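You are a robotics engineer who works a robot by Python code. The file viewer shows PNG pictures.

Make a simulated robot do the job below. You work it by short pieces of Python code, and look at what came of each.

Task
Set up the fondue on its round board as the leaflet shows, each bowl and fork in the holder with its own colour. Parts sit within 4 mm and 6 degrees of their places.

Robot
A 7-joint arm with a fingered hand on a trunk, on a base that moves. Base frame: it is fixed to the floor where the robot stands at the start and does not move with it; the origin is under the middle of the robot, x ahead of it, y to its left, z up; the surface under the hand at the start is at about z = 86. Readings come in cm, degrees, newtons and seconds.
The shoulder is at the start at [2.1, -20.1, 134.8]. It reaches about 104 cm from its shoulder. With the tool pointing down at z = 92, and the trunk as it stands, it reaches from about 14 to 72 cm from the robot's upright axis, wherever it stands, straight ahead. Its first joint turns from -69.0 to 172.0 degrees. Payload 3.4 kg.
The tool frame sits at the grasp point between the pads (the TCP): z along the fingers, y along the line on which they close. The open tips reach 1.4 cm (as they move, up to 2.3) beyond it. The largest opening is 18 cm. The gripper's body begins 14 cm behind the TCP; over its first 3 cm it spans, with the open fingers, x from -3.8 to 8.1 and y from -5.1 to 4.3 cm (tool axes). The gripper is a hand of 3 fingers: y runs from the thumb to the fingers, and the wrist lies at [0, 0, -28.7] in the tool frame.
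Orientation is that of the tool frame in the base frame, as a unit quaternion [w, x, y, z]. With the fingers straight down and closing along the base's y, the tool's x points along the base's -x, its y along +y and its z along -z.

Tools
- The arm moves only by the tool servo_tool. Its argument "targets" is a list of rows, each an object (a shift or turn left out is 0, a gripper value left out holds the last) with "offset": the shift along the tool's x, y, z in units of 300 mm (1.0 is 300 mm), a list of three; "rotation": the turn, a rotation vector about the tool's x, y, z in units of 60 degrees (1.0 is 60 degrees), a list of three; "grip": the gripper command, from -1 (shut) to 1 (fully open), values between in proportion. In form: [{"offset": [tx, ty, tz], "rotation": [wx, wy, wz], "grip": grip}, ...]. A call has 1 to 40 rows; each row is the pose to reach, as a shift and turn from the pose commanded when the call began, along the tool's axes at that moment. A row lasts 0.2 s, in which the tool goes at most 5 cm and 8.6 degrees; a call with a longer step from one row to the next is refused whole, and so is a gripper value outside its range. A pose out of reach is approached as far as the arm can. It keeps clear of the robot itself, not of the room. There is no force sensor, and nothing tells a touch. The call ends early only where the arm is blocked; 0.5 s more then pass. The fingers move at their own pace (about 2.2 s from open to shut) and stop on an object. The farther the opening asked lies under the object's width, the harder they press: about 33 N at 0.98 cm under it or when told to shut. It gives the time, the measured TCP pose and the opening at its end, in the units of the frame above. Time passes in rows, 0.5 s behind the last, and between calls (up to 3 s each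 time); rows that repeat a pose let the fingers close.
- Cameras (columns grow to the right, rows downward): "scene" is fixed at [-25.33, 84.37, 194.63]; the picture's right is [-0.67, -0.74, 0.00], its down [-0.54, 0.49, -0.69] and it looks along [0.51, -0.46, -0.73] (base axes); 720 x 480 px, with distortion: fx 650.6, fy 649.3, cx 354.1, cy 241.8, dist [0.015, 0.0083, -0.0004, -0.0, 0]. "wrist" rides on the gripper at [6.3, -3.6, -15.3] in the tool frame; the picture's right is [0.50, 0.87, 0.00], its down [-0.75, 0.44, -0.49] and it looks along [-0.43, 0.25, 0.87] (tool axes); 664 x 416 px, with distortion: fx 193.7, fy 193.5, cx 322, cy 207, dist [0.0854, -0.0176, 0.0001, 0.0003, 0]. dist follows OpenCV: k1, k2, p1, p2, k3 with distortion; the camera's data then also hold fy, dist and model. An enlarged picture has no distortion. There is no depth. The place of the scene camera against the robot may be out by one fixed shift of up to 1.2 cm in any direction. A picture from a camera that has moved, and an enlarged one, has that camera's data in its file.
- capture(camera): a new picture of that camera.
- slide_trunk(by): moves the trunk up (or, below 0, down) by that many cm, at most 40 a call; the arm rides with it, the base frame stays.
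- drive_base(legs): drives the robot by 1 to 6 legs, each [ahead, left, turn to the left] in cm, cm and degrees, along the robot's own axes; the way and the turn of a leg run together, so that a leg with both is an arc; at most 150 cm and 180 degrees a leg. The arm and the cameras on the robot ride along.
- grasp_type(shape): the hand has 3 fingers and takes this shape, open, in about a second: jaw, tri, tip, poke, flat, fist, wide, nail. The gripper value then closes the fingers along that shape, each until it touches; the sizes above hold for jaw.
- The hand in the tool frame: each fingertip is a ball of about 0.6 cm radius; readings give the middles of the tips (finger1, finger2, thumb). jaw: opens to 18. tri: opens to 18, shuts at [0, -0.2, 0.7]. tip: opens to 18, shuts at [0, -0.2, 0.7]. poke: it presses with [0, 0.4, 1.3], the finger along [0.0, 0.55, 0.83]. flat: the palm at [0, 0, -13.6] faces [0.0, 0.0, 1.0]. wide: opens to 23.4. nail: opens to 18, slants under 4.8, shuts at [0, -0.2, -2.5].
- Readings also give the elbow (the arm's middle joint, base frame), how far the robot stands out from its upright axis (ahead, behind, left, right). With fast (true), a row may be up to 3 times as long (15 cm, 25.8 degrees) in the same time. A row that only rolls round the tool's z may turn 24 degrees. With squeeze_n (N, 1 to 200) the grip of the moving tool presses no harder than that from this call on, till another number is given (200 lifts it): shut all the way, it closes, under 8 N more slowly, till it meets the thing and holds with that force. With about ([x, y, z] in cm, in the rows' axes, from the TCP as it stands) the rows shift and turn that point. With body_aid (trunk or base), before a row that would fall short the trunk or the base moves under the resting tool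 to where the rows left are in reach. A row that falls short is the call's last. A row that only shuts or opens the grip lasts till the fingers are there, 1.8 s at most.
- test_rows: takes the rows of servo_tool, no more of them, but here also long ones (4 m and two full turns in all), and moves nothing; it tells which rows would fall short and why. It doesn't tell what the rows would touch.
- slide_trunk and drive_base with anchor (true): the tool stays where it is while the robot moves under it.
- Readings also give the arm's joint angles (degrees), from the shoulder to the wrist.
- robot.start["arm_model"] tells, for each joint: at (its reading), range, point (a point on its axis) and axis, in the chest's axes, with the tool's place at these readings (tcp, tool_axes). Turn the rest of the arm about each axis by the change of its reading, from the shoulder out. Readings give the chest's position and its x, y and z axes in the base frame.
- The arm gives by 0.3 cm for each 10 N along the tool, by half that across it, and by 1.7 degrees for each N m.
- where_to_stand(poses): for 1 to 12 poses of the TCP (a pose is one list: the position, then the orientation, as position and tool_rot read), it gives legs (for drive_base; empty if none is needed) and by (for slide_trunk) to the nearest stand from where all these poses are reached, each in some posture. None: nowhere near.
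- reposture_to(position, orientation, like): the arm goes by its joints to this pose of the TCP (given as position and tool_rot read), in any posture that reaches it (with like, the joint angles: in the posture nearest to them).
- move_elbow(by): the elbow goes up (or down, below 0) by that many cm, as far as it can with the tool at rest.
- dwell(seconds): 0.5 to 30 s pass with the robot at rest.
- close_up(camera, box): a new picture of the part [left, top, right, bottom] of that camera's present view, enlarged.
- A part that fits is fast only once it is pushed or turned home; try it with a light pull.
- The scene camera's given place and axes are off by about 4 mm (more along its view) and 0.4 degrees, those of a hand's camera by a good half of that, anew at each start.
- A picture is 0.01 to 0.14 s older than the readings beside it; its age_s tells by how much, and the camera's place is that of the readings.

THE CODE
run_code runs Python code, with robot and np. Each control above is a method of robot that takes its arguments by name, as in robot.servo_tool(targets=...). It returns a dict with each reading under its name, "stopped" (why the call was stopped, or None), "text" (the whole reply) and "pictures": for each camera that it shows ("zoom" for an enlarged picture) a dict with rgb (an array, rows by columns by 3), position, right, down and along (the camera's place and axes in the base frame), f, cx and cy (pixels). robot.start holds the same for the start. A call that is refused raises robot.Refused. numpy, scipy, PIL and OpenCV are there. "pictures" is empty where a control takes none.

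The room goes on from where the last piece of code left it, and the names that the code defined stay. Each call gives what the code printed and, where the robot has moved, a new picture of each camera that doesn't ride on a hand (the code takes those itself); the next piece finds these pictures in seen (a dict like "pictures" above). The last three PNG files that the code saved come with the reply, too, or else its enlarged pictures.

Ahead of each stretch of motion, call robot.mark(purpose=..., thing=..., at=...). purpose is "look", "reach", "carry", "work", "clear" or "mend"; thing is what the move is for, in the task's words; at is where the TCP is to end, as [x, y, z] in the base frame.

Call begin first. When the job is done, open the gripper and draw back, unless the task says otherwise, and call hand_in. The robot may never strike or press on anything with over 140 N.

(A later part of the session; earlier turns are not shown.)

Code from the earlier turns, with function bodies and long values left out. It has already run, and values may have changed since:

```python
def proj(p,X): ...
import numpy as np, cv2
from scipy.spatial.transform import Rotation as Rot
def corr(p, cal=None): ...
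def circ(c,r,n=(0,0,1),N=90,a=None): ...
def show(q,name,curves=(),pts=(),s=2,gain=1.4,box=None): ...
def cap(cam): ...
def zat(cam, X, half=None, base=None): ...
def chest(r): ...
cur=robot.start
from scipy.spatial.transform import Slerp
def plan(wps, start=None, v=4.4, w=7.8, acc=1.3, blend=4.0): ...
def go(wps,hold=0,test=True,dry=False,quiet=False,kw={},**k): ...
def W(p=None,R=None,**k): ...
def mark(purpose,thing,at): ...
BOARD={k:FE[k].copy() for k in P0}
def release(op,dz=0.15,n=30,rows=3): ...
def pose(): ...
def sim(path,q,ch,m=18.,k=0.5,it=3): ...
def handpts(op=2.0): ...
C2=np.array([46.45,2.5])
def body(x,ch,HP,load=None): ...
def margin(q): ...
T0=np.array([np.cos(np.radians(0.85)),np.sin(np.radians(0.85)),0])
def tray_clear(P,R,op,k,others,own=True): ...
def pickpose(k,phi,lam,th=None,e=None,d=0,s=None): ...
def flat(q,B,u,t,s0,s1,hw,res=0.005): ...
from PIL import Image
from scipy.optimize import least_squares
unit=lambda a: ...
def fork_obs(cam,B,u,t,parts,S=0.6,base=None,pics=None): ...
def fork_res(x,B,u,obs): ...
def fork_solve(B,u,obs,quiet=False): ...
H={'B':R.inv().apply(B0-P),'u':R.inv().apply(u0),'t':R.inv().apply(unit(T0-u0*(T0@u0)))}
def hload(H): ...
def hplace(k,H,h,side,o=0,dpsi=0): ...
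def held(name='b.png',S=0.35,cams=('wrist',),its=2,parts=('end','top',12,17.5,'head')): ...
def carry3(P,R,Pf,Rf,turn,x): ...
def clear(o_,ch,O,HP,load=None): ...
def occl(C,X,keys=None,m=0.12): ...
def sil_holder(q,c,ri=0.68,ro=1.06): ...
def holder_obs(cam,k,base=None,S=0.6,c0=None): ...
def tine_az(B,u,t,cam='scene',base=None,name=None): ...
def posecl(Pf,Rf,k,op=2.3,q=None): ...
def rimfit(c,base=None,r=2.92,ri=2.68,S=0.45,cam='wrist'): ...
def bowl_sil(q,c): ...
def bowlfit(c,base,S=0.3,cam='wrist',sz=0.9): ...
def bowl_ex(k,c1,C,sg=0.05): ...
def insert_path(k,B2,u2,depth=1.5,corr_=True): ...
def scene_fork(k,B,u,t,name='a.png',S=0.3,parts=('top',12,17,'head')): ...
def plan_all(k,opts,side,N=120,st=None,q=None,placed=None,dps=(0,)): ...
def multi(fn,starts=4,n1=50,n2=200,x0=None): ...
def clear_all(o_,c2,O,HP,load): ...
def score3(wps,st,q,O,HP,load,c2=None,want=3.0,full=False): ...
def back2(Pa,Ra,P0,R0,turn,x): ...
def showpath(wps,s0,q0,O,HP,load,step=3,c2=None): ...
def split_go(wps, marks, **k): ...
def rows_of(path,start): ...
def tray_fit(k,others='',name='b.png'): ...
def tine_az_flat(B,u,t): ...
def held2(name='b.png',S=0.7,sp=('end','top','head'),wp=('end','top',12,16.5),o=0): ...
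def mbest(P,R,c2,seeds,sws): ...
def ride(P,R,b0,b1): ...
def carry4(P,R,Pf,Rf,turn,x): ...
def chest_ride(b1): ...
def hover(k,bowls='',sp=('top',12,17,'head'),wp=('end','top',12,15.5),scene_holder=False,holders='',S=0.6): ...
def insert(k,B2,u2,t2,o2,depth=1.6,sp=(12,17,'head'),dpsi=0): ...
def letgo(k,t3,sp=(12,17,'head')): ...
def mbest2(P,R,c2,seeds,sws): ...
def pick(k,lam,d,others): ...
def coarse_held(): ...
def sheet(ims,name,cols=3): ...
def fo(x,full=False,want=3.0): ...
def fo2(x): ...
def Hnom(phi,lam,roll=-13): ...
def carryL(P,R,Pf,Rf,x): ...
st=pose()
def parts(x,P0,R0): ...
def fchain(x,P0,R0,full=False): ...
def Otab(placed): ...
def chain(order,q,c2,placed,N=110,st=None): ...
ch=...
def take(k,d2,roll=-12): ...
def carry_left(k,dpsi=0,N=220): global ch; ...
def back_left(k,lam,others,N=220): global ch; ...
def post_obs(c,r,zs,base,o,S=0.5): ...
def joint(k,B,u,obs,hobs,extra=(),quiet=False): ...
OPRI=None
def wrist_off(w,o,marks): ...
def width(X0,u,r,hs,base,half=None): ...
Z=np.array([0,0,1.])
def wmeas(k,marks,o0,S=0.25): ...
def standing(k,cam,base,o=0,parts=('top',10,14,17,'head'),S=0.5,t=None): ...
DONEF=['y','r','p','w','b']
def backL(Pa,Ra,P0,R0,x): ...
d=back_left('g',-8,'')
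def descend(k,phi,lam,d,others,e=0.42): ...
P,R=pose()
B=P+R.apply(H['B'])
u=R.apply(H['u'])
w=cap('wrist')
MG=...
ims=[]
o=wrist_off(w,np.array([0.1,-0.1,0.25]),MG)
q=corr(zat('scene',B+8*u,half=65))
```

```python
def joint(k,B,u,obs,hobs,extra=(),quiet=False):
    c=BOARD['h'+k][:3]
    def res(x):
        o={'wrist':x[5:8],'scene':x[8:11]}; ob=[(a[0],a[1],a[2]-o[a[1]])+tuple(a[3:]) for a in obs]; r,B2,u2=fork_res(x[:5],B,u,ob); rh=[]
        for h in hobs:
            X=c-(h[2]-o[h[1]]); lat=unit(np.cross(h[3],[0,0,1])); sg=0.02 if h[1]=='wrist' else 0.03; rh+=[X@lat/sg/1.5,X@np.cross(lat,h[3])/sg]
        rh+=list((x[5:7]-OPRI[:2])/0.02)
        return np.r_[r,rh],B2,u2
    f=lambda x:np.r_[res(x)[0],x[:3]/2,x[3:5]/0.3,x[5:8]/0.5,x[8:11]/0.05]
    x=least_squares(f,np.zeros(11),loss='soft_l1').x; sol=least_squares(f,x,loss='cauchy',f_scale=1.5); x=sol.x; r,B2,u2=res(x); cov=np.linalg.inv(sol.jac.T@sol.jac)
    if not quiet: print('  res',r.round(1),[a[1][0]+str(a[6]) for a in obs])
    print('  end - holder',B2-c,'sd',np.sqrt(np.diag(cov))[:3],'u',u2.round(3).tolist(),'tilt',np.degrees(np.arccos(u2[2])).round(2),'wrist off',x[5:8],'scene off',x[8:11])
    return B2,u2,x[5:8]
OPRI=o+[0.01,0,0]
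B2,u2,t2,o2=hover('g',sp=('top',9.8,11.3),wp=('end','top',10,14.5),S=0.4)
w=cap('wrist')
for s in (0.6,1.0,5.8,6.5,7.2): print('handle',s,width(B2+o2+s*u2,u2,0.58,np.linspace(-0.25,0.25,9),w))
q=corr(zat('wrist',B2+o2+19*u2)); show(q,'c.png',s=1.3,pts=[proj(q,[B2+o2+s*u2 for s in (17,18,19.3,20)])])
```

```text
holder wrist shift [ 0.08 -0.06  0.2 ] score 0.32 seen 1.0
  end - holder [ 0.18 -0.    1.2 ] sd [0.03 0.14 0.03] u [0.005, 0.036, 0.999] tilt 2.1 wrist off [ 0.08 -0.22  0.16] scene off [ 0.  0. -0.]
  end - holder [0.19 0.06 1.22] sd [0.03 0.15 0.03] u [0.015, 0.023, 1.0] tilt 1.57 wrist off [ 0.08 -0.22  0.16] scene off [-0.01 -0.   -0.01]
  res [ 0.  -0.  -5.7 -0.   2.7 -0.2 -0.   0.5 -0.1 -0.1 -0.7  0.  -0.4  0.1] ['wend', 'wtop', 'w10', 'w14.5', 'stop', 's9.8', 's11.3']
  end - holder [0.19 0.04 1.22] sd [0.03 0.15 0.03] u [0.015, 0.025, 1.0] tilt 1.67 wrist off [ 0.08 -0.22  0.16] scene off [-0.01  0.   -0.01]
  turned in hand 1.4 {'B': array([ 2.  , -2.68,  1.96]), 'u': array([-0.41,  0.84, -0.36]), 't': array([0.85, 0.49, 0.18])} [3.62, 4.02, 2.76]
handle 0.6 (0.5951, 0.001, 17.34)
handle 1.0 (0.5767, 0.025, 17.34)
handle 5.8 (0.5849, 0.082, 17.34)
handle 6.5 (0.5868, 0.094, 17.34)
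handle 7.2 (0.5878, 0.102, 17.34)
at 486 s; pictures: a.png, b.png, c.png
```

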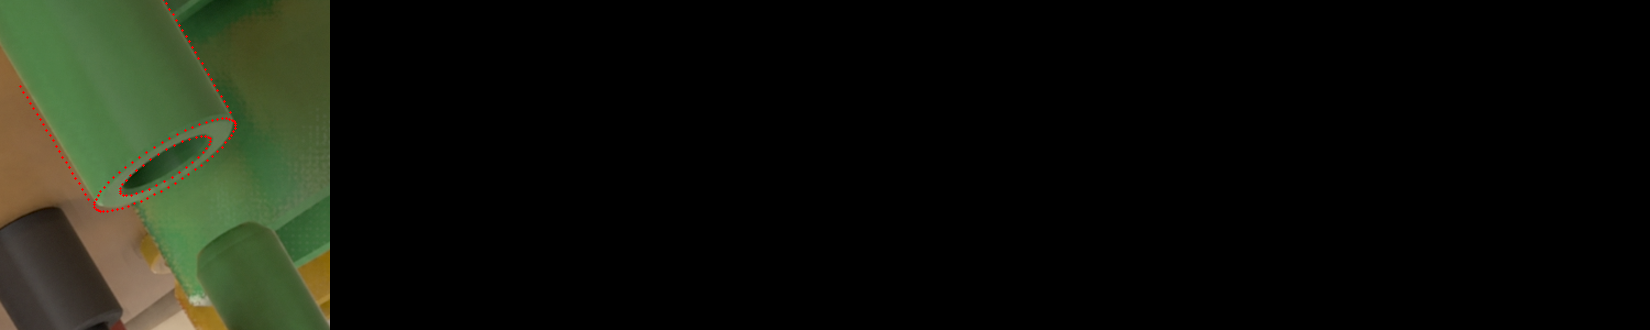

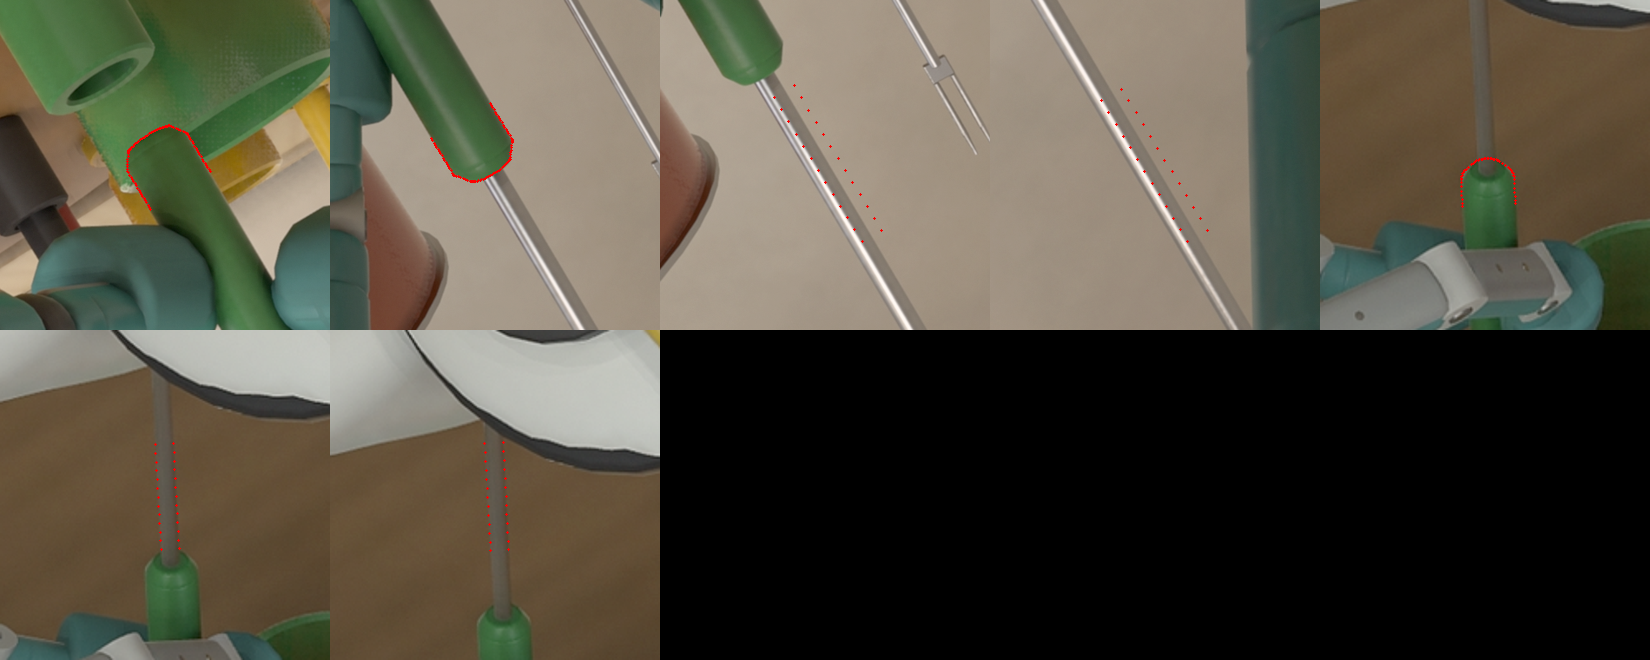

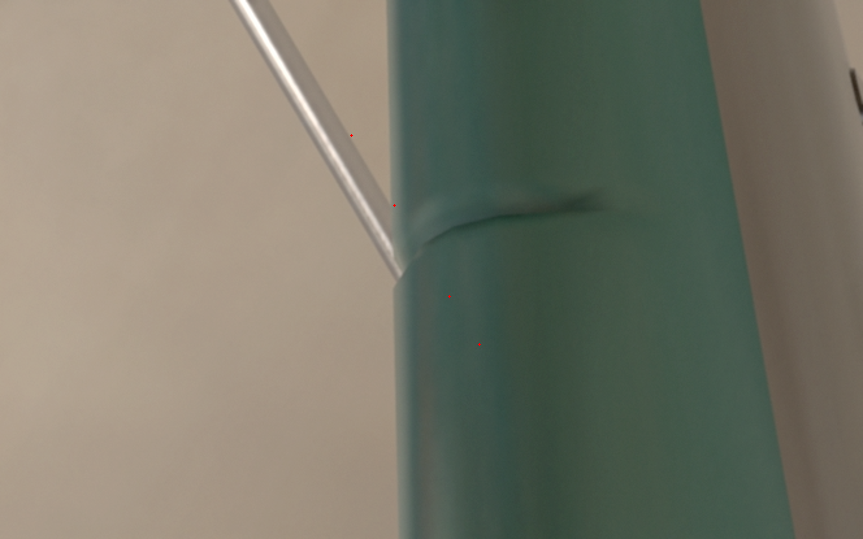

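```python
B2,u2,t2,o2=hover('g',sp=('top',9.8,11.3),wp=('end','top'),S=0.2)
w=cap('wrist'); s_=cap('scene')
for s in (0.6,1.0,5.8,6.5,7.2): print('handle',s,width(B2+o2+s*u2,u2,0.58,np.linspace(-0.25,0.25,9),w))
for s in (9.5,12,15): print('shaft',s,width(B2+o2+s*u2,u2,0.2,np.linspace(-0.5,0.5,9),w))
q=corr(zat('scene',B2+7*u2,base=s_)); lat=unit(np.cross(B2-q['position'],u2)); im=flat(q,B2,u2,lat,0,14,1.2,res=0.009)
for a in (-0.58,0.58): im[int((a+1.2)/0.009),::8]=(255,0,0)
for a in (-0.2,0.2): im[int((a+1.2)/0.009),900::8]=(255,0,0)
Image.fromarray(im).save('c.png')
```

```text
holder wrist shift [ 0.08 -0.06  0.2 ] score 0.32 seen 1.0
  end - holder [ 0.18 -0.01  1.21] sd [0.03 0.14 0.03] u [0.003, 0.038, 0.999] tilt 2.2 wrist off [ 0.08 -0.22  0.16] scene off [0. 0. 0.]
  end - holder [ 0.19 -0.02  1.21] sd [0.03 0.14 0.03] u [0.001, 0.04, 0.999] tilt 2.3 wrist off [ 0.08 -0.22  0.16] scene off [0. 0. 0.]
  res [-0.  -0.  -0.   0.   0.1 -0.1  0.1 -0.1 -0.7 -0.  -0.4  0. ] ['wend', 'wtop', 'stop', 's9.8', 's11.3']
  end - holder [ 0.19 -0.01  1.21] sd [0.03 0.14 0.03] u [0.001, 0.04, 0.999] tilt 2.29 wrist off [ 0.08 -0.22  0.16] scene off [0. 0. 0.]
  turned in hand 1.2 {'B': array([ 1.99, -2.68,  2.01]), 'u': array([-0.41,  0.83, -0.37]), 't': array([0.85, 0.5 , 0.17])} [3.62, 4.05, 2.79]
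handle 0.6 (0.5965, -0.002, 17.34)
handle 1.0 (0.5772, 0.015, 17.34)
handle 5.8 (0.5831, -0.0, 17.34)
handle 6.5 (0.5857, 0.001, 17.34)
handle 7.2 (0.5862, 0.001, 17.34)
shaft 9.5 (0.1812, -0.022, 17.34)
shaft 12 (0.1468, -0.062, 17.34)
shaft 15 (0.1664, -0.051, 17.34)
at 486 s; pictures: a.png, b.png, c.png
```

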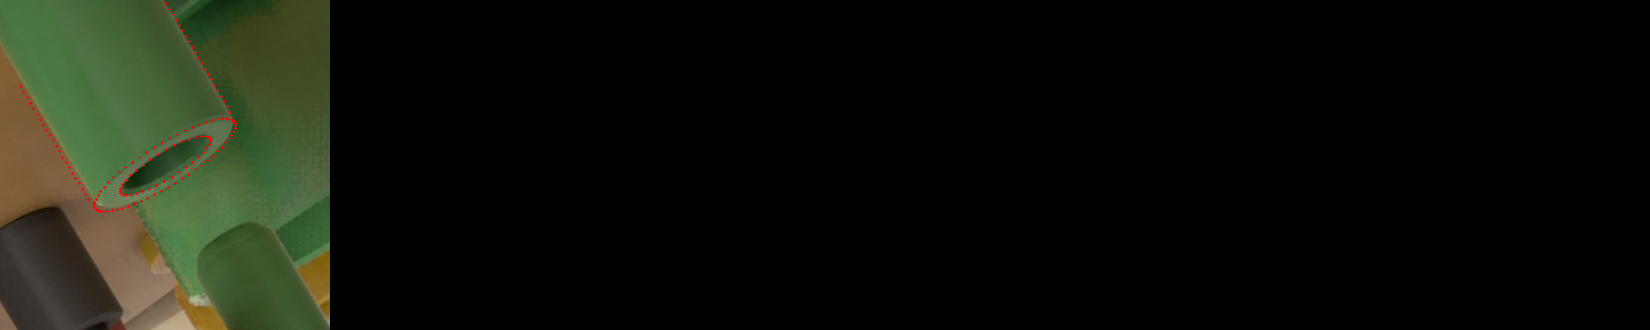

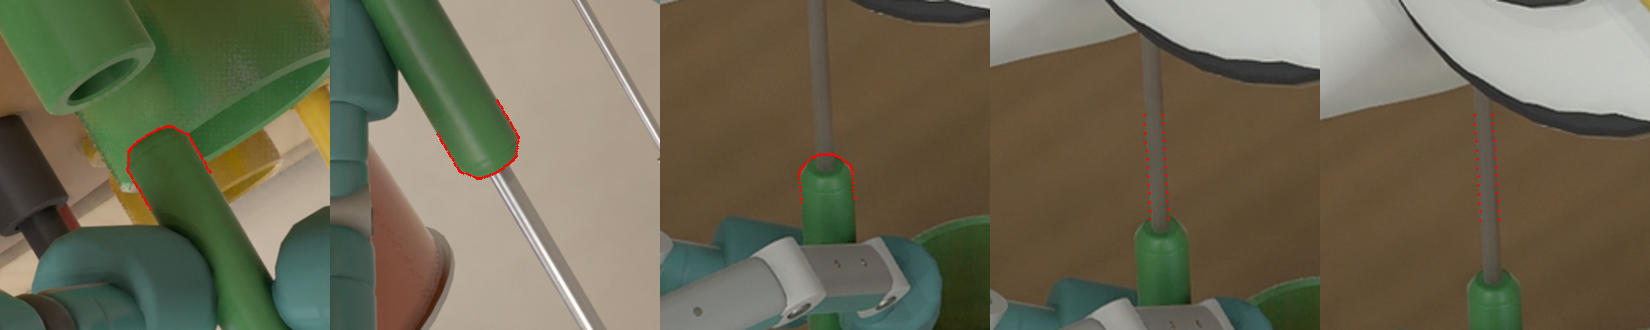

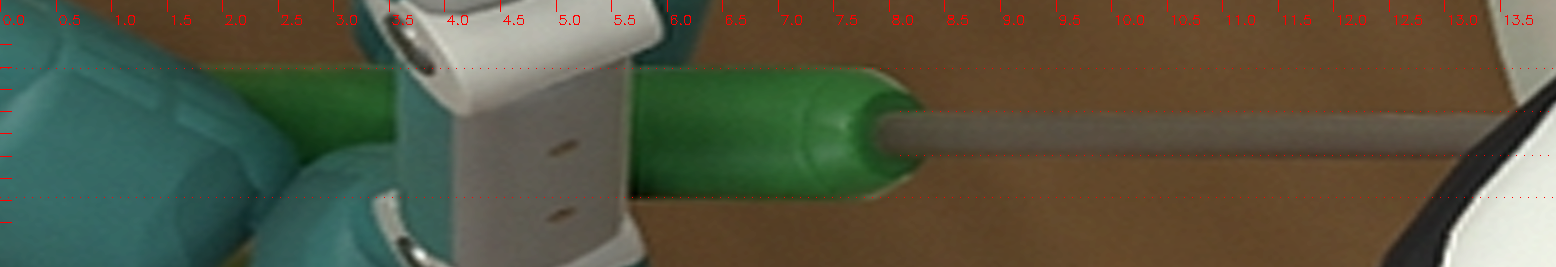

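```python
P,R=pose(); c=BOARD['hg'][:3]; Rf=Rot.from_rotvec(np.cross(u2,Z))*R; Pf=c+o2+[0,-0.02,0.35]-Rf.apply(H['B']); print(posecl(Pf-o2-[0,0,1.8],Rf,'g'))
r=go([W(Pf,Rf,v=1.1)]); print(Pf,r['fingertips'])
w=cap('wrist'); o=wrist_off(w,o2,MG); OPRI=o+[0.01,0,0]
B2,u2,t2,o2=hover('g',sp=('top',9.8,11.0),wp=('end','top'),S=0.2)
s_=cap('scene'); q=corr(zat('scene',B2+7*u2,base=s_)); lat=unit(np.cross(B2-q['position'],u2)); im=flat(q,B2,u2,lat,-3,13,1.4,res=0.01)
for a in (-0.58,0.58): im[int((a+1.4)/0.01),::8]=(255,0,0)
for a in (-0.2,0.2): im[int((a+1.4)/0.01),1100::8]=(255,0,0)
Image.fromarray(im).save('c.png')
```

```text
([('hg', 0.12), ('table', 2.52), ('bowlw', 2.83), ('bowlg', 2.87), ('pot', 5.51)], array([-40., 132., -10.,  82., -94.,  88., -66.]), 0.0)
t 486.8 stop None P [57.28 13.81 95.06] (read [57.37, 14.05, 94.9] ) z [0.127, -0.918, -0.375] yaw -161.53 open 1.53 
  q [-36.1, 132.7, -11.5, 84.1, -93.7, 89.3, -66.9] elbow [34.05, 27.44, 133.61] base [-18.86, 41.84, 47.9] trunk -27.4
[57.25 13.8  95.01] [[1.34, 0.74, 0.64], [-0.61, 0.21, 0.48], [0.03, -1.02, 0.41]]
  wrist offset [ 0.04 -0.23] [ 0.04  0.01  0.01 -0.02 -0.   -0.04]
  holder wrist shift [ 0.06 -0.07  0.26] score 0.35 seen 1.0
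  end - holder [ 0.05 -0.02  0.34] sd [0.02 0.14 0.03] u [0.001, 0.003, 1.0] tilt 0.21 wrist off [ 0.05 -0.23  0.22] scene off [-0.  0. -0.]
  end - holder [ 0.05 -0.05  0.34] sd [0.02 0.14 0.03] u [0.002, 0.008, 1.0] tilt 0.44 wrist off [ 0.05 -0.23  0.22] scene off [-0.  0. -0.]
  res [-0.  -0.   0.   0.   0.1  0.1 -0.1  0.  -0.2 -0.  -0.1  0. ] ['wend', 'wtop', 'stop', 's9.8', 's11.0']
  end - holder [ 0.05 -0.05  0.34] sd [0.02 0.14 0.03] u [0.002, 0.008, 1.0] tilt 0.46 wrist off [ 0.05 -0.23  0.22] scene off [-0.  0. -0.]
  turned in hand 0.6 {'B': array([ 1.96, -2.67,  2.05]), 'u': array([-0.41,  0.83, -0.38]), 't': array([0.85, 0.5 , 0.18])} [3.62, 4.04, 2.78]
at 487 s; pictures: scene, a.png, b.png, c.png
```

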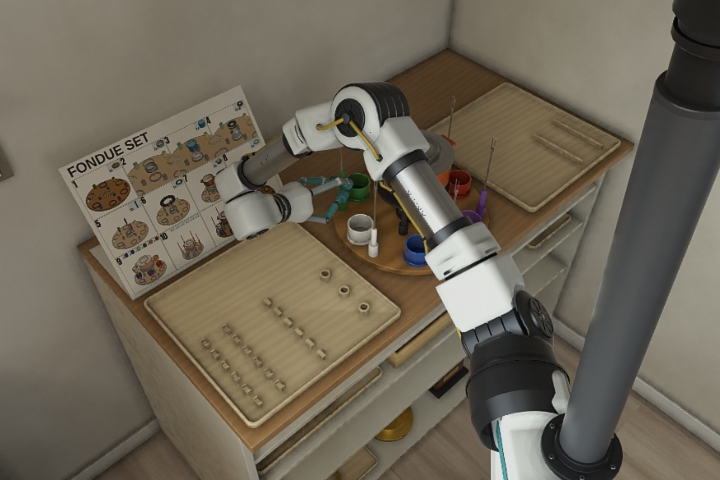

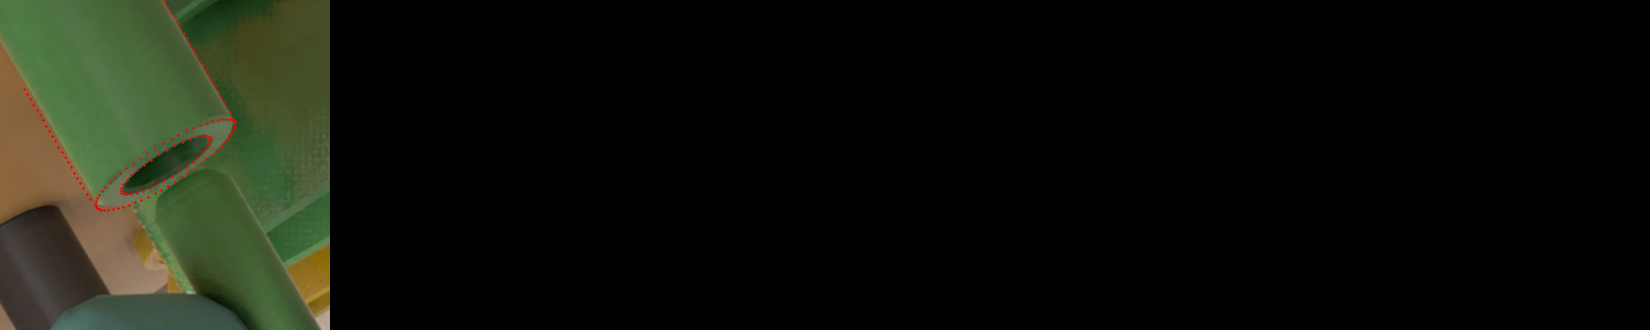

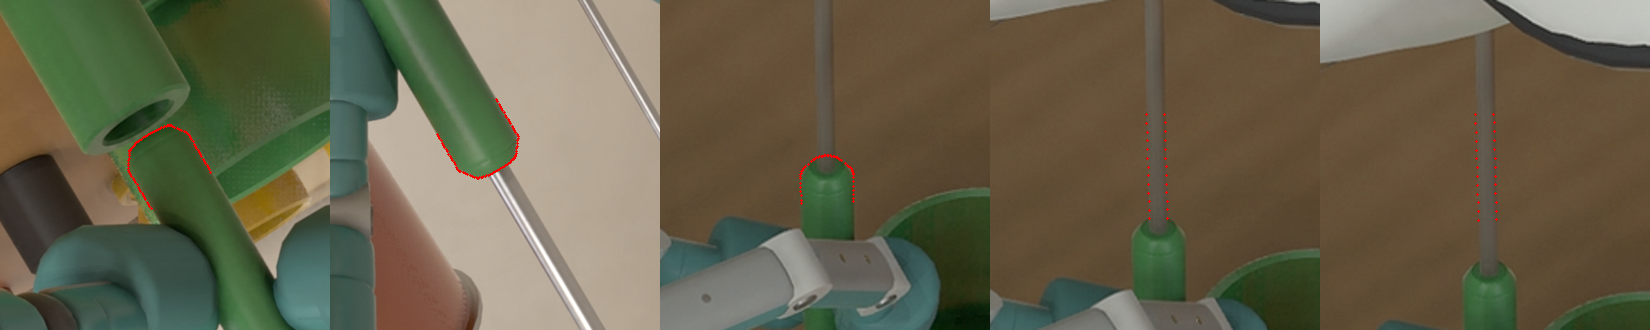

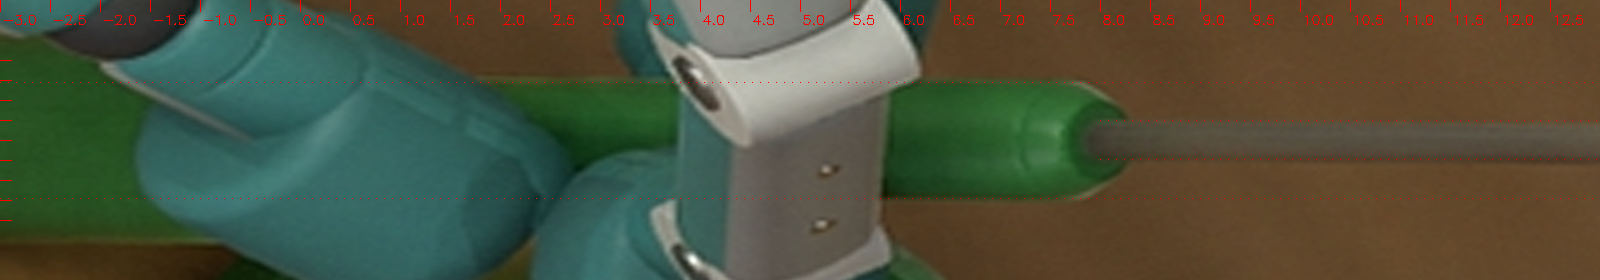

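```python
P,R=pose(); dxy=np.array([-0.035,0,0]); h=B2[2]-c[2]
r=go([W(P+dxy-[0,0,0.1],v=0.6,b=0.05),W(P+dxy-[0,0,h+1.4],v=0.5)]); print(P+dxy-[0,0,h+1.4],r['fingertips'])
B,u=held('b.png',S=0.4,its=2,parts=('top',)); os_=scene_fork('g',c-[0,0,1.4],Z,T0,parts=('top',9.8,12))
show(corr(zat('wrist',c+o2+[0,0,1.2],half=60)),'c.png',s=1.2)
```

```text
t 488.1 stop None P [57.17 13.83 93.4 ] (read [57.33, 13.95, 93.25] ) z [0.127, -0.918, -0.375] yaw -161.57 open 1.53 
  q [-38.9, 132.3, -10.4, 83.4, -93.7, 88.6, -65.6] elbow [34.46, 27.61, 132.24] base [-18.86, 41.84, 47.9] trunk -27.4
[57.25 13.81 93.32] [[1.34, 0.74, 0.64], [-0.61, 0.21, 0.48], [0.03, -1.02, 0.41]]
  res [ 0. -0.] [('w', 'top', 0.57)]
  in hand: B moved [-0.  0. -0.] turned 0.02 | B [57.83 13.24 89.61] u [0.001, 0.009, 1.0] roll [] tips s [3.61, 4.03, 2.78]
   top lat 0.01 up 0.08 0.33
   9.8 lat 0.03 up  0.27
   12 lat 0.07 up  0.27
at 488 s; pictures: scene, b.png, a.png, c.png
```

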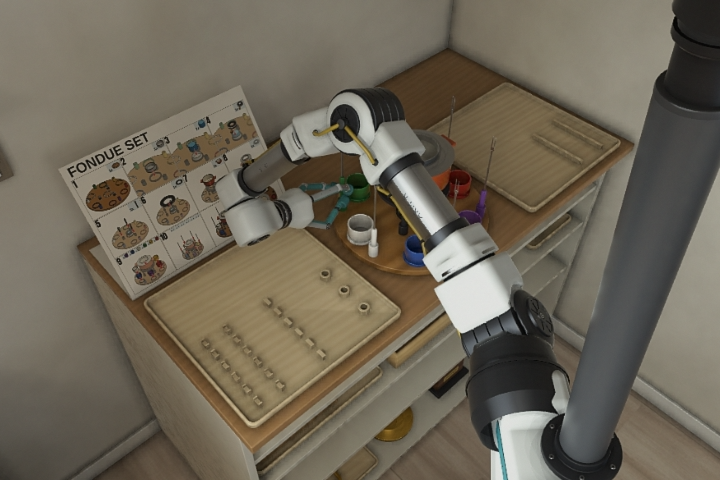

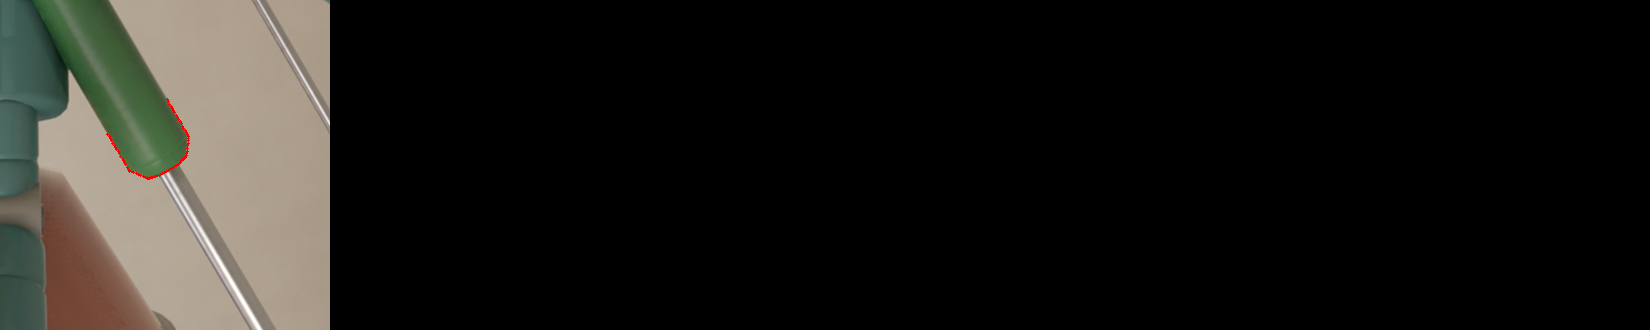

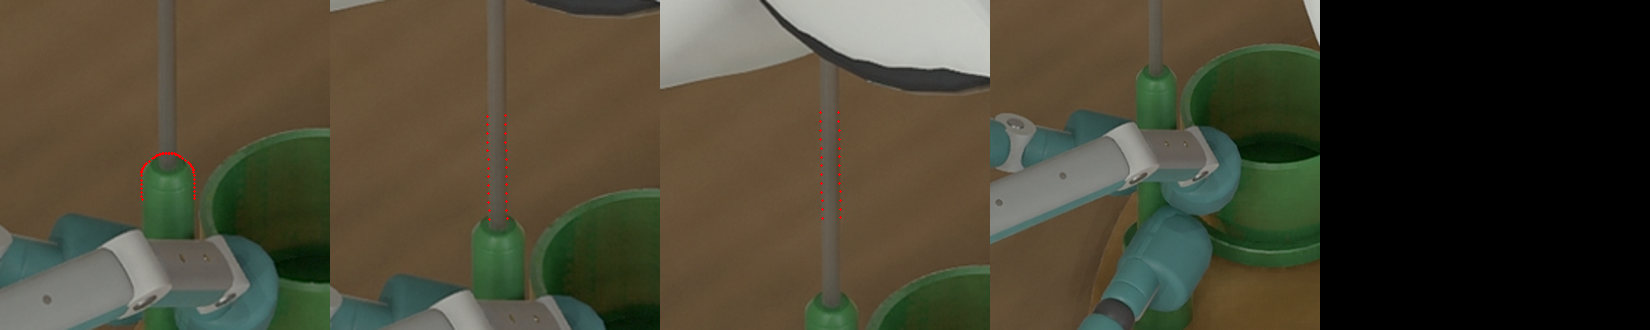

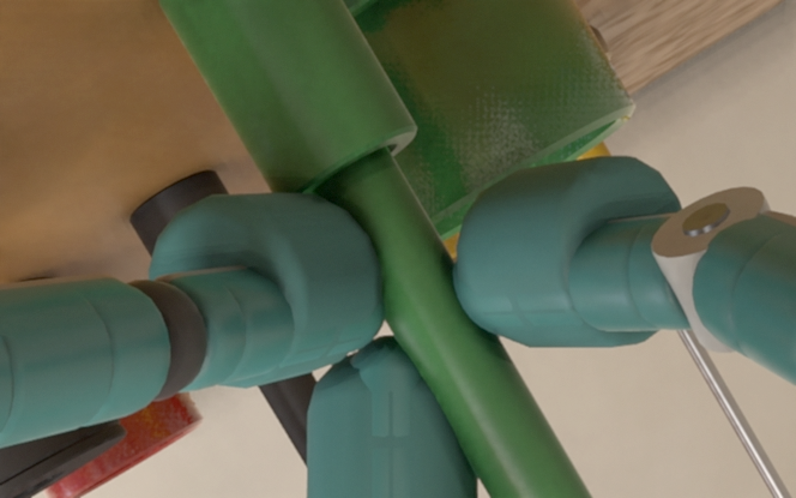

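```python
P,R=pose(); mark('clear','green fork',P+[0,0,0.35]); r=release(2.5,0.35)
w=cap('wrist'); o=wrist_off(w,o2,MG); hw,i1=holder_obs('wrist','g',w,S=0.3,c0=c+o); o[2]=0.2
sheet(standing('g','wrist',w,o)+standing('g','scene',cap('scene'),parts=('top',10,13)),'a.png',4)
DONEF=list('yrpwbg'); st=pose(); ch=chest(cur); O=Otab(DONEF)
def hidden(o1,c2):
    S=body(o1,c2,handpts(8)); pts=o1[1]; S=np.vstack([S,[np.r_[pts[1]+(pts[3]-pts[1])*t,7] for t in np.linspace(0,1,6)]]); C=seen['scene']['position']; n=[]
    for k in 'yrpwbg':
        for dz in (3,18):
            X=BOARD['h'+k][:3]+[0,0,dz]; d=unit(X-C); V=S[:,:3]-C
            if (np.linalg.norm(V-np.outer(V@d,d),axis=1)-S[:,3]).min()<1: n.append(k+str(dz))
    return n
hh=-st[1].apply([0,0,1])*[1,1,0]
for Pe in ((52,34,106),(50,42,110),(45,45,112),(52,45,118),(45,52,106)):
    for pit in (0,-25):
        Re=Rot.from_rotvec(np.radians(-pit)*np.array([1.,0,0]))*st[1]; wps=[W(st[0]+5*hh+[0,0,2.8],v=2.2,b=2.5),W(Pe,Re,g=9)]
        o_=sim(plan(wps,st),cur['joint angles'],ch,14,0.7); print(Pe,pit,Re.apply([0,0,1]),round(max(a[3] for a in o_),2),round(min(margin(a[0]) for a in o_)),o_[-1][1][3].round(0),hidden(o_[-1],ch))
```

```text
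t 489.7 stop None P [57.18 13.85 93.61] (read [57.22, 14.15, 93.51] ) z [0.126, -0.918, -0.376] yaw -161.56 open 2.5 
  q [-38.3, 132.3, -10.6, 83.6, -93.7, 88.7, -65.8] elbow [34.39, 27.76, 132.71] base [-18.85, 41.85, 47.9] trunk -27.4
Traceback (most recent call last):
  File "code288", line 2, in <module>
    w=cap('wrist'); o=wrist_off(w,o2,MG); hw,i1=holder_obs('wrist','g',w,S=0.3,c0=c+o); o[2]=0.2
                      ~~~~~~~~~^^^^^^^^^
  File "code274", line 7, in wrist_off
    lat,v,sc,im=post_obs(c,r_,zs,w,o); A.append(lat[:2]); bb_.append(v)
                ~~~~~~~~^^^^^^^^^^^^^
  File "code272", line 4, in post_obs
    g=gridfit(q,G_,X,np.tile(nl,(len(X),1)),Z,lat,0,S,0.02); return lat,g[0][1]+o@lat,g[1],crop_at(q,X0,190,pts=[g[2]],size=330)
                                                                        ~^^^
TypeError: 'NoneType' object is not subscriptable
at 490 s; pictures: scene, 2568_zoom.png, 2569_zoom.png, 2570_zoom.png
```

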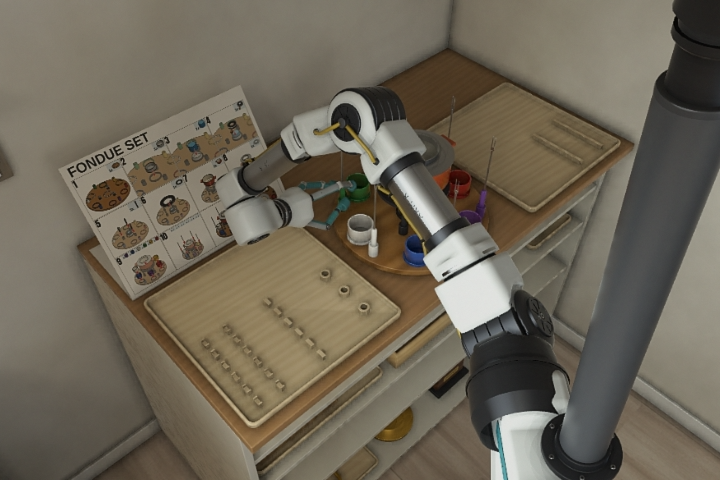

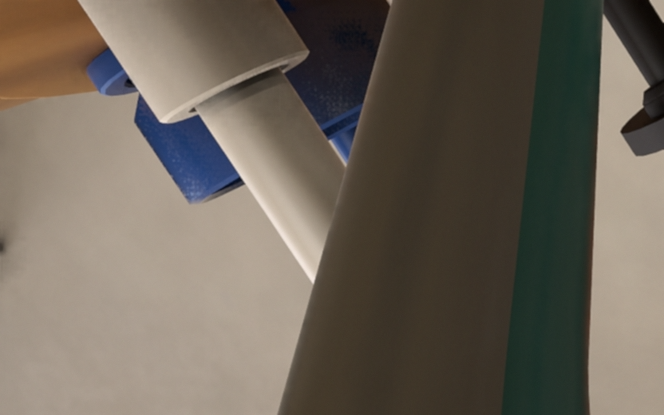

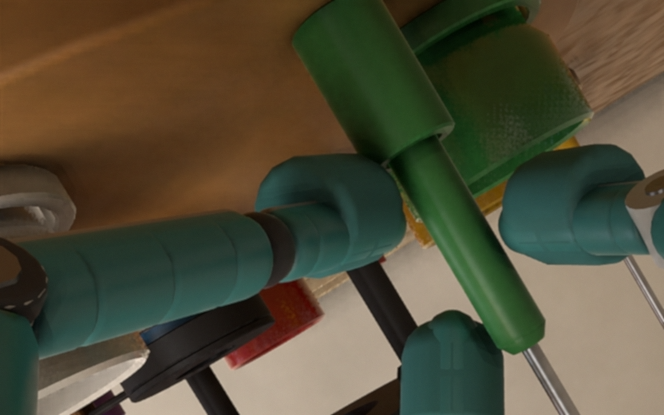

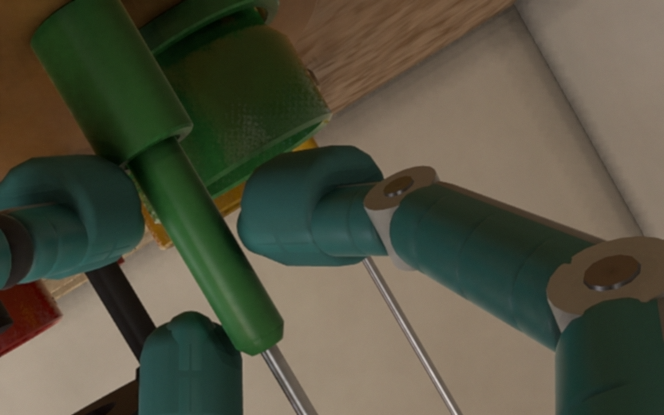

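```python
w=cap('wrist'); o=o2.copy()
sheet(standing('g','wrist',w,o)+standing('g','scene',cap('scene'),parts=('top',10,13)),'a.png',4)
DONEF=list('yrpwbg'); st=pose(); ch=chest(cur); O=Otab(DONEF); CS=corr(cap('scene'))['position']
def hidden(o1,c2):
    S=body(o1,c2,handpts(8)); pts=o1[1]; S=np.vstack([S,[np.r_[pts[1]+(pts[3]-pts[1])*t,7] for t in np.linspace(0,1,6)]]); C=CS; n=[]
    for k in 'yrpwbg':
        for dz in (3,18):
            X=BOARD['h'+k][:3]+[0,0,dz]; d=unit(X-C); V=S[:,:3]-C
            if (np.linalg.norm(V-np.outer(V@d,d),axis=1)-S[:,3]).min()<0: n.append(k+str(dz))
    return n
hh=-st[1].apply([0,0,1])*[1,1,0]
for Pe in ((52,34,106),(50,42,110),(45,45,112),(52,45,118),(45,52,106)):
    for pit in (0,-25):
        Re=Rot.from_rotvec(np.radians(-pit)*np.array([1.,0,0]))*st[1]; wps=[W(st[0]+5*hh+[0,0,2.8],v=2.2,b=2.5),W(Pe,Re,g=9)]
        o_=sim(plan(wps,st),cur['joint angles'],ch,14,0.7); print(Pe,pit,Re.apply([0,0,1]),round(max(a[3] for a in o_),2),round(min(margin(a[0]) for a in o_)),o_[-1][1][3].round(0),hidden(o_[-1],ch))
```

```text
g wrist [('top', 0.04, -0.14, 0.58), (10, 0.03, '', 0.45), (14, 0.02, '', 0.36), (17, 0.23, '', 0.33), ('head', 0.0, -0.12, 0.35)]
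g scene [('top', -0.54, 0.22, 0.38), (10, 0.02, '', 0.3), (13, 0.02, '', 0.27)]
(52, 34, 106) 0 [ 0.13 -0.92 -0.38] 0.0 2 [ 32.  36. 137.] ['y3', 'y18', 'w3', 'w18', 'b3', 'g3', 'g18']
(52, 34, 106) -25 [ 0.13 -0.67 -0.73] 0.0 11 [ 30.  26. 140.] ['y3', 'y18', 'r3', 'r18', 'p3', 'b3', 'b18', 'g18']
(50, 42, 110) 0 [ 0.13 -0.92 -0.38] 3.16 0 [ 31.  37. 138.] ['y3', 'y18', 'w3', 'w18', 'b3', 'g3', 'g18']
(50, 42, 110) -25 [ 0.13 -0.67 -0.73] 0.0 6 [ 30.  31. 140.] ['y3', 'y18', 'r3', 'w18', 'b3', 'b18', 'g18']
(45, 45, 112) 0 [ 0.13 -0.92 -0.38] 6.02 0 [ 30.  36. 140.] ['y3', 'y18', 'w3', 'w18', 'b3', 'b18', 'g3', 'g18']
(45, 45, 112) -25 [ 0.13 -0.67 -0.73] 0.0 3 [ 28.  32. 142.] ['y3', 'y18', 'r3', 'w18', 'b3', 'b18', 'g18']
(52, 45, 118) 0 [ 0.13 -0.92 -0.38] 7.31 0 [ 30.  36. 141.] ['y3', 'y18', 'w18', 'b3', 'b18', 'g18']
(52, 45, 118) -25 [ 0.13 -0.67 -0.73] 0.0 0 [ 29.  35. 142.] ['y3', 'y18', 'r3', 'w18', 'b3', 'b18', 'g18']
(45, 52, 106) 0 [ 0.13 -0.92 -0.38] 7.99 0 [ 33.  40. 135.] ['y3', 'w3', 'w18', 'b3', 'g3', 'g18']
(45, 52, 106) -25 [ 0.13 -0.67 -0.73] 0.0 0 [ 32.  39. 137.] ['y3', 'w3', 'w18', 'b3', 'g3', 'g18']
at 490 s; pictures: a.png
```

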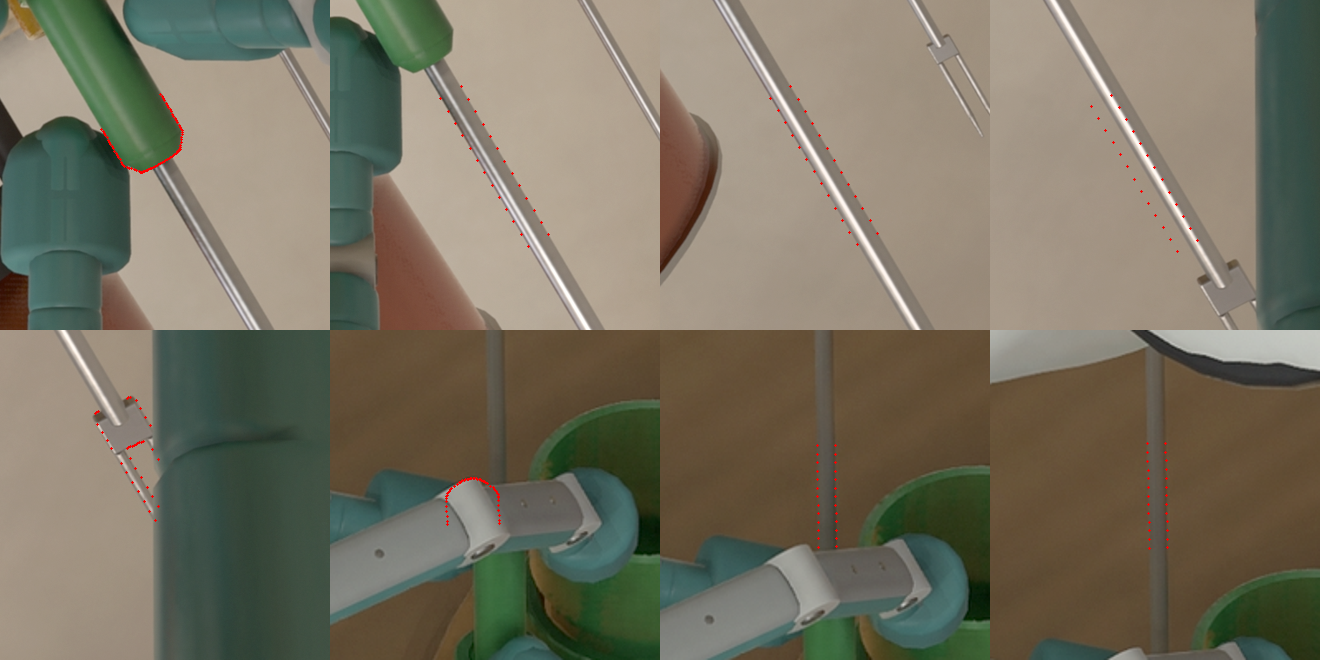

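```python
Pe=np.array([50,41,106.]); Re=Rot.from_rotvec(np.radians(28)*np.array([1.,0,0]))*st[1]
wps=[W(st[0]+6*hh+[0,0,3.2],v=2.4,b=2.5),W(st[0]+0.42*(Pe-st[0])+[0.6,0,0],Slerp([0,1],Rot.concatenate([st[1],Re]))(0.35),b=4),W(Pe,Re,g=12)]
showpath(wps,st,cur['joint angles'],O,handpts(2.6),None,step=2); pth=plan(wps,st); o_=sim(pth,cur['joint angles'],ch,14,0.7); i0=[i for i,a in enumerate(pth) if a[2]][0]
D=clear_all(o_[i0:],ch,O,handpts(12),None); m=sorted([(round(v.min(),1),k) for k,v in D.items()])[:3]; print(i0,m)
if m[0][0]>2:
    mark('clear','green fork',Pe); r=go(wps); w=cap('wrist'); show(w,'a.png',s=2)
```

```text
0 [57.1 14.6 94. ] [ 0.13 -0.92 -0.38] [-39. 132. -10.  82. -93.  89. -67.] [ 35.  28. 132.] [('forkg', 0.0), ('hg', 1.0)]
2 [56.6 18.2 96.1] [ 0.13 -0.92 -0.38] [-39. 135.  -7.  83. -91.  92. -67.] [ 34.  30. 133.] [('forkg', 2.6), ('bowlw', 4.5)]
4 [55.3 23.5 98.2] [ 0.13 -0.87 -0.48] [-34. 136.  -3.  85. -88.  95. -68.] [ 33.  29. 136.] [('bowlw', 7.4), ('forkg', 7.8)]
6 [ 53.1  30.9 101.4] [ 0.13 -0.78 -0.62] [-29. 136.   4.  86. -82.  98. -67.] [ 32.  28. 138.] [('sockets', 10.8), ('lying', 11.3)]
8 [ 51.2  37.1 104.2] [ 0.13 -0.69 -0.71] [-27. 137.  11.  85. -77. 101. -66.] [ 31.  29. 139.] [('lying', 13.6), ('sockets', 14.2)]
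10 [ 50.2  40.4 105.7] [ 0.13 -0.64 -0.76] [-27. 138.  16.  84. -75. 102. -65.] [ 31.  29. 139.] [('lying', 15.0), ('table', 16.4)]
11 [ 50.  41. 106.] [ 0.13 -0.63 -0.76] [-27. 138.  17.  84. -75. 103. -64.] [ 31.  29. 139.] [('lying', 15.2), ('table', 16.7)]
5 [(5.5, 'sockets'), (6.7, 'table'), (7.2, 'lying')]
t 492.7 stop None P [ 50.11  41.03 105.96] (read [50.08, 41.34, 105.9] ) z [0.128, -0.635, -0.762] yaw -152.35 open 11.95 
  q [-26.2, 140.7, 13.6, 85.0, -71.6, 100.1, -64.2] elbow [29.75, 30.02, 140.21] base [-18.86, 41.84, 47.9] trunk -27.4
at 493 s; pictures: scene, a.png
```

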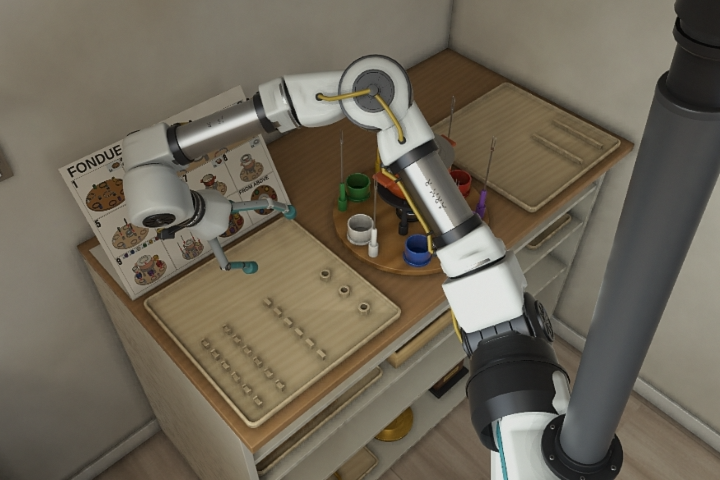

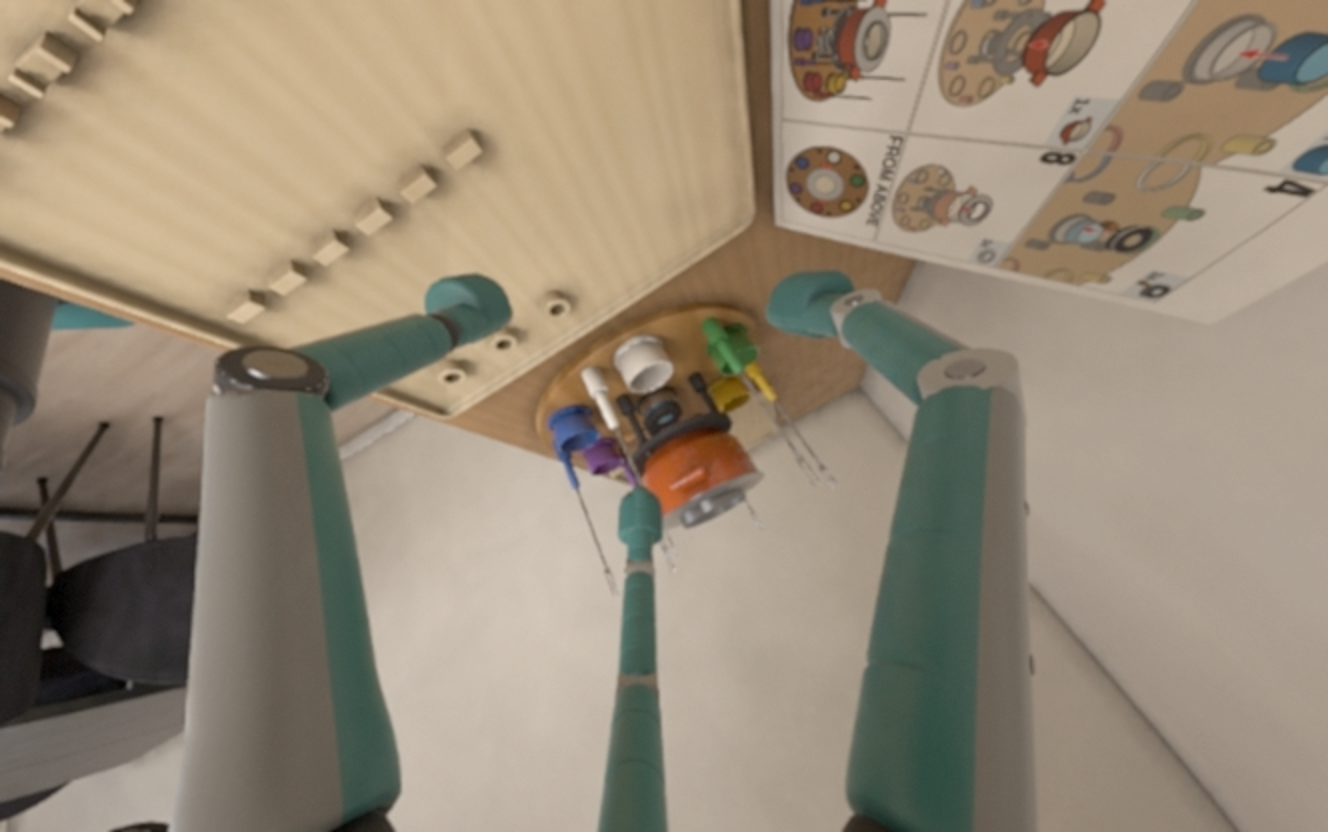

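```python
w=cap('wrist'); s_=cap('scene')
o=wrist_off(w,np.array([0.05,-0.2,0.15]),(('hg',BOARD['hg'],1.04,(88,90.3)),('hw',BOARD['hw'],1.04,(88,90.3)),('s2',BOARD['s2'],1.02,(88,89.8)),('s0',BOARD['s0'],1.02,(88,89.8))))
for k in 'yrpwbg':
    standing(k,'wrist',w,o,parts=('head',),S=0.4)
    if k in 'rpwg': standing(k,'scene',s_,parts=('head',),S=0.4); tine_az(BOARD['h'+k][:3]-[0,0,3.15],Z,T0,base=s_)
for k in 'yb': tine_az(BOARD['h'+k][:3]-[0,0,3.15]+o,Z,T0,cam='wrist',base=w)
def upright(q,X,name,h,size=1100):
    c=proj(q,[X,X+Z]); a=c[1]-c[0]; ang=np.degrees(np.arctan2(a[0],-a[1])); M=cv2.getRotationMatrix2D((float(c[0][0]),float(c[0][1])),float(ang),size/2/h); M[:,2]+=size/2-c[0]
    Image.fromarray(np.clip(cv2.warpAffine(q['rgb'],M,(size,size),flags=cv2.INTER_CUBIC)*1.25,0,255).astype(np.uint8)).save(name)
X=np.r_[C2,97]; upright(corr(zat('wrist',X,half=125,base=w)),X,'a.png',235)
X=np.array([72,31,91.]); upright(corr(zat('wrist',X,half=150,base=w)),X,'b.png',260)
show(corr(zat('scene',np.r_[C2,96],half=125,base=s_)),'c.png',s=1.7)
```

```text
wrist offset [ 0.13 -0.22] [ 0.02  0.02 -0.01 -0.03]
y wrist [('head', -0.06, -0.16, 0.31)]
r wrist [('head', -0.05, -0.13, 0.31)]
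r scene [('head', 0.03, 0.02, 0.32)]
  tines az -1.7 score 0.35
p wrist [('head', -0.06, -0.09, 0.3)]
p scene [('head', -0.0, -0.04, 0.36)]
  tines az 2.8 score 0.4
w wrist [('head', -0.1, -0.45, 0.36)]
w scene [('head', 0.03, -0.03, 0.49)]
  tines az 6.0 score 0.52
b wrist [('head', -0.12, -0.06, 0.37)]
g wrist [('head', -0.05, -0.11, 0.3)]
g scene [('head', -0.01, 0.02, 0.34)]
  tines az -2.8 score 0.37
  tines az 9.9 score 0.34
  tines az 3.4 score 0.39
at 493 s; pictures: a.png, b.png, c.png
```

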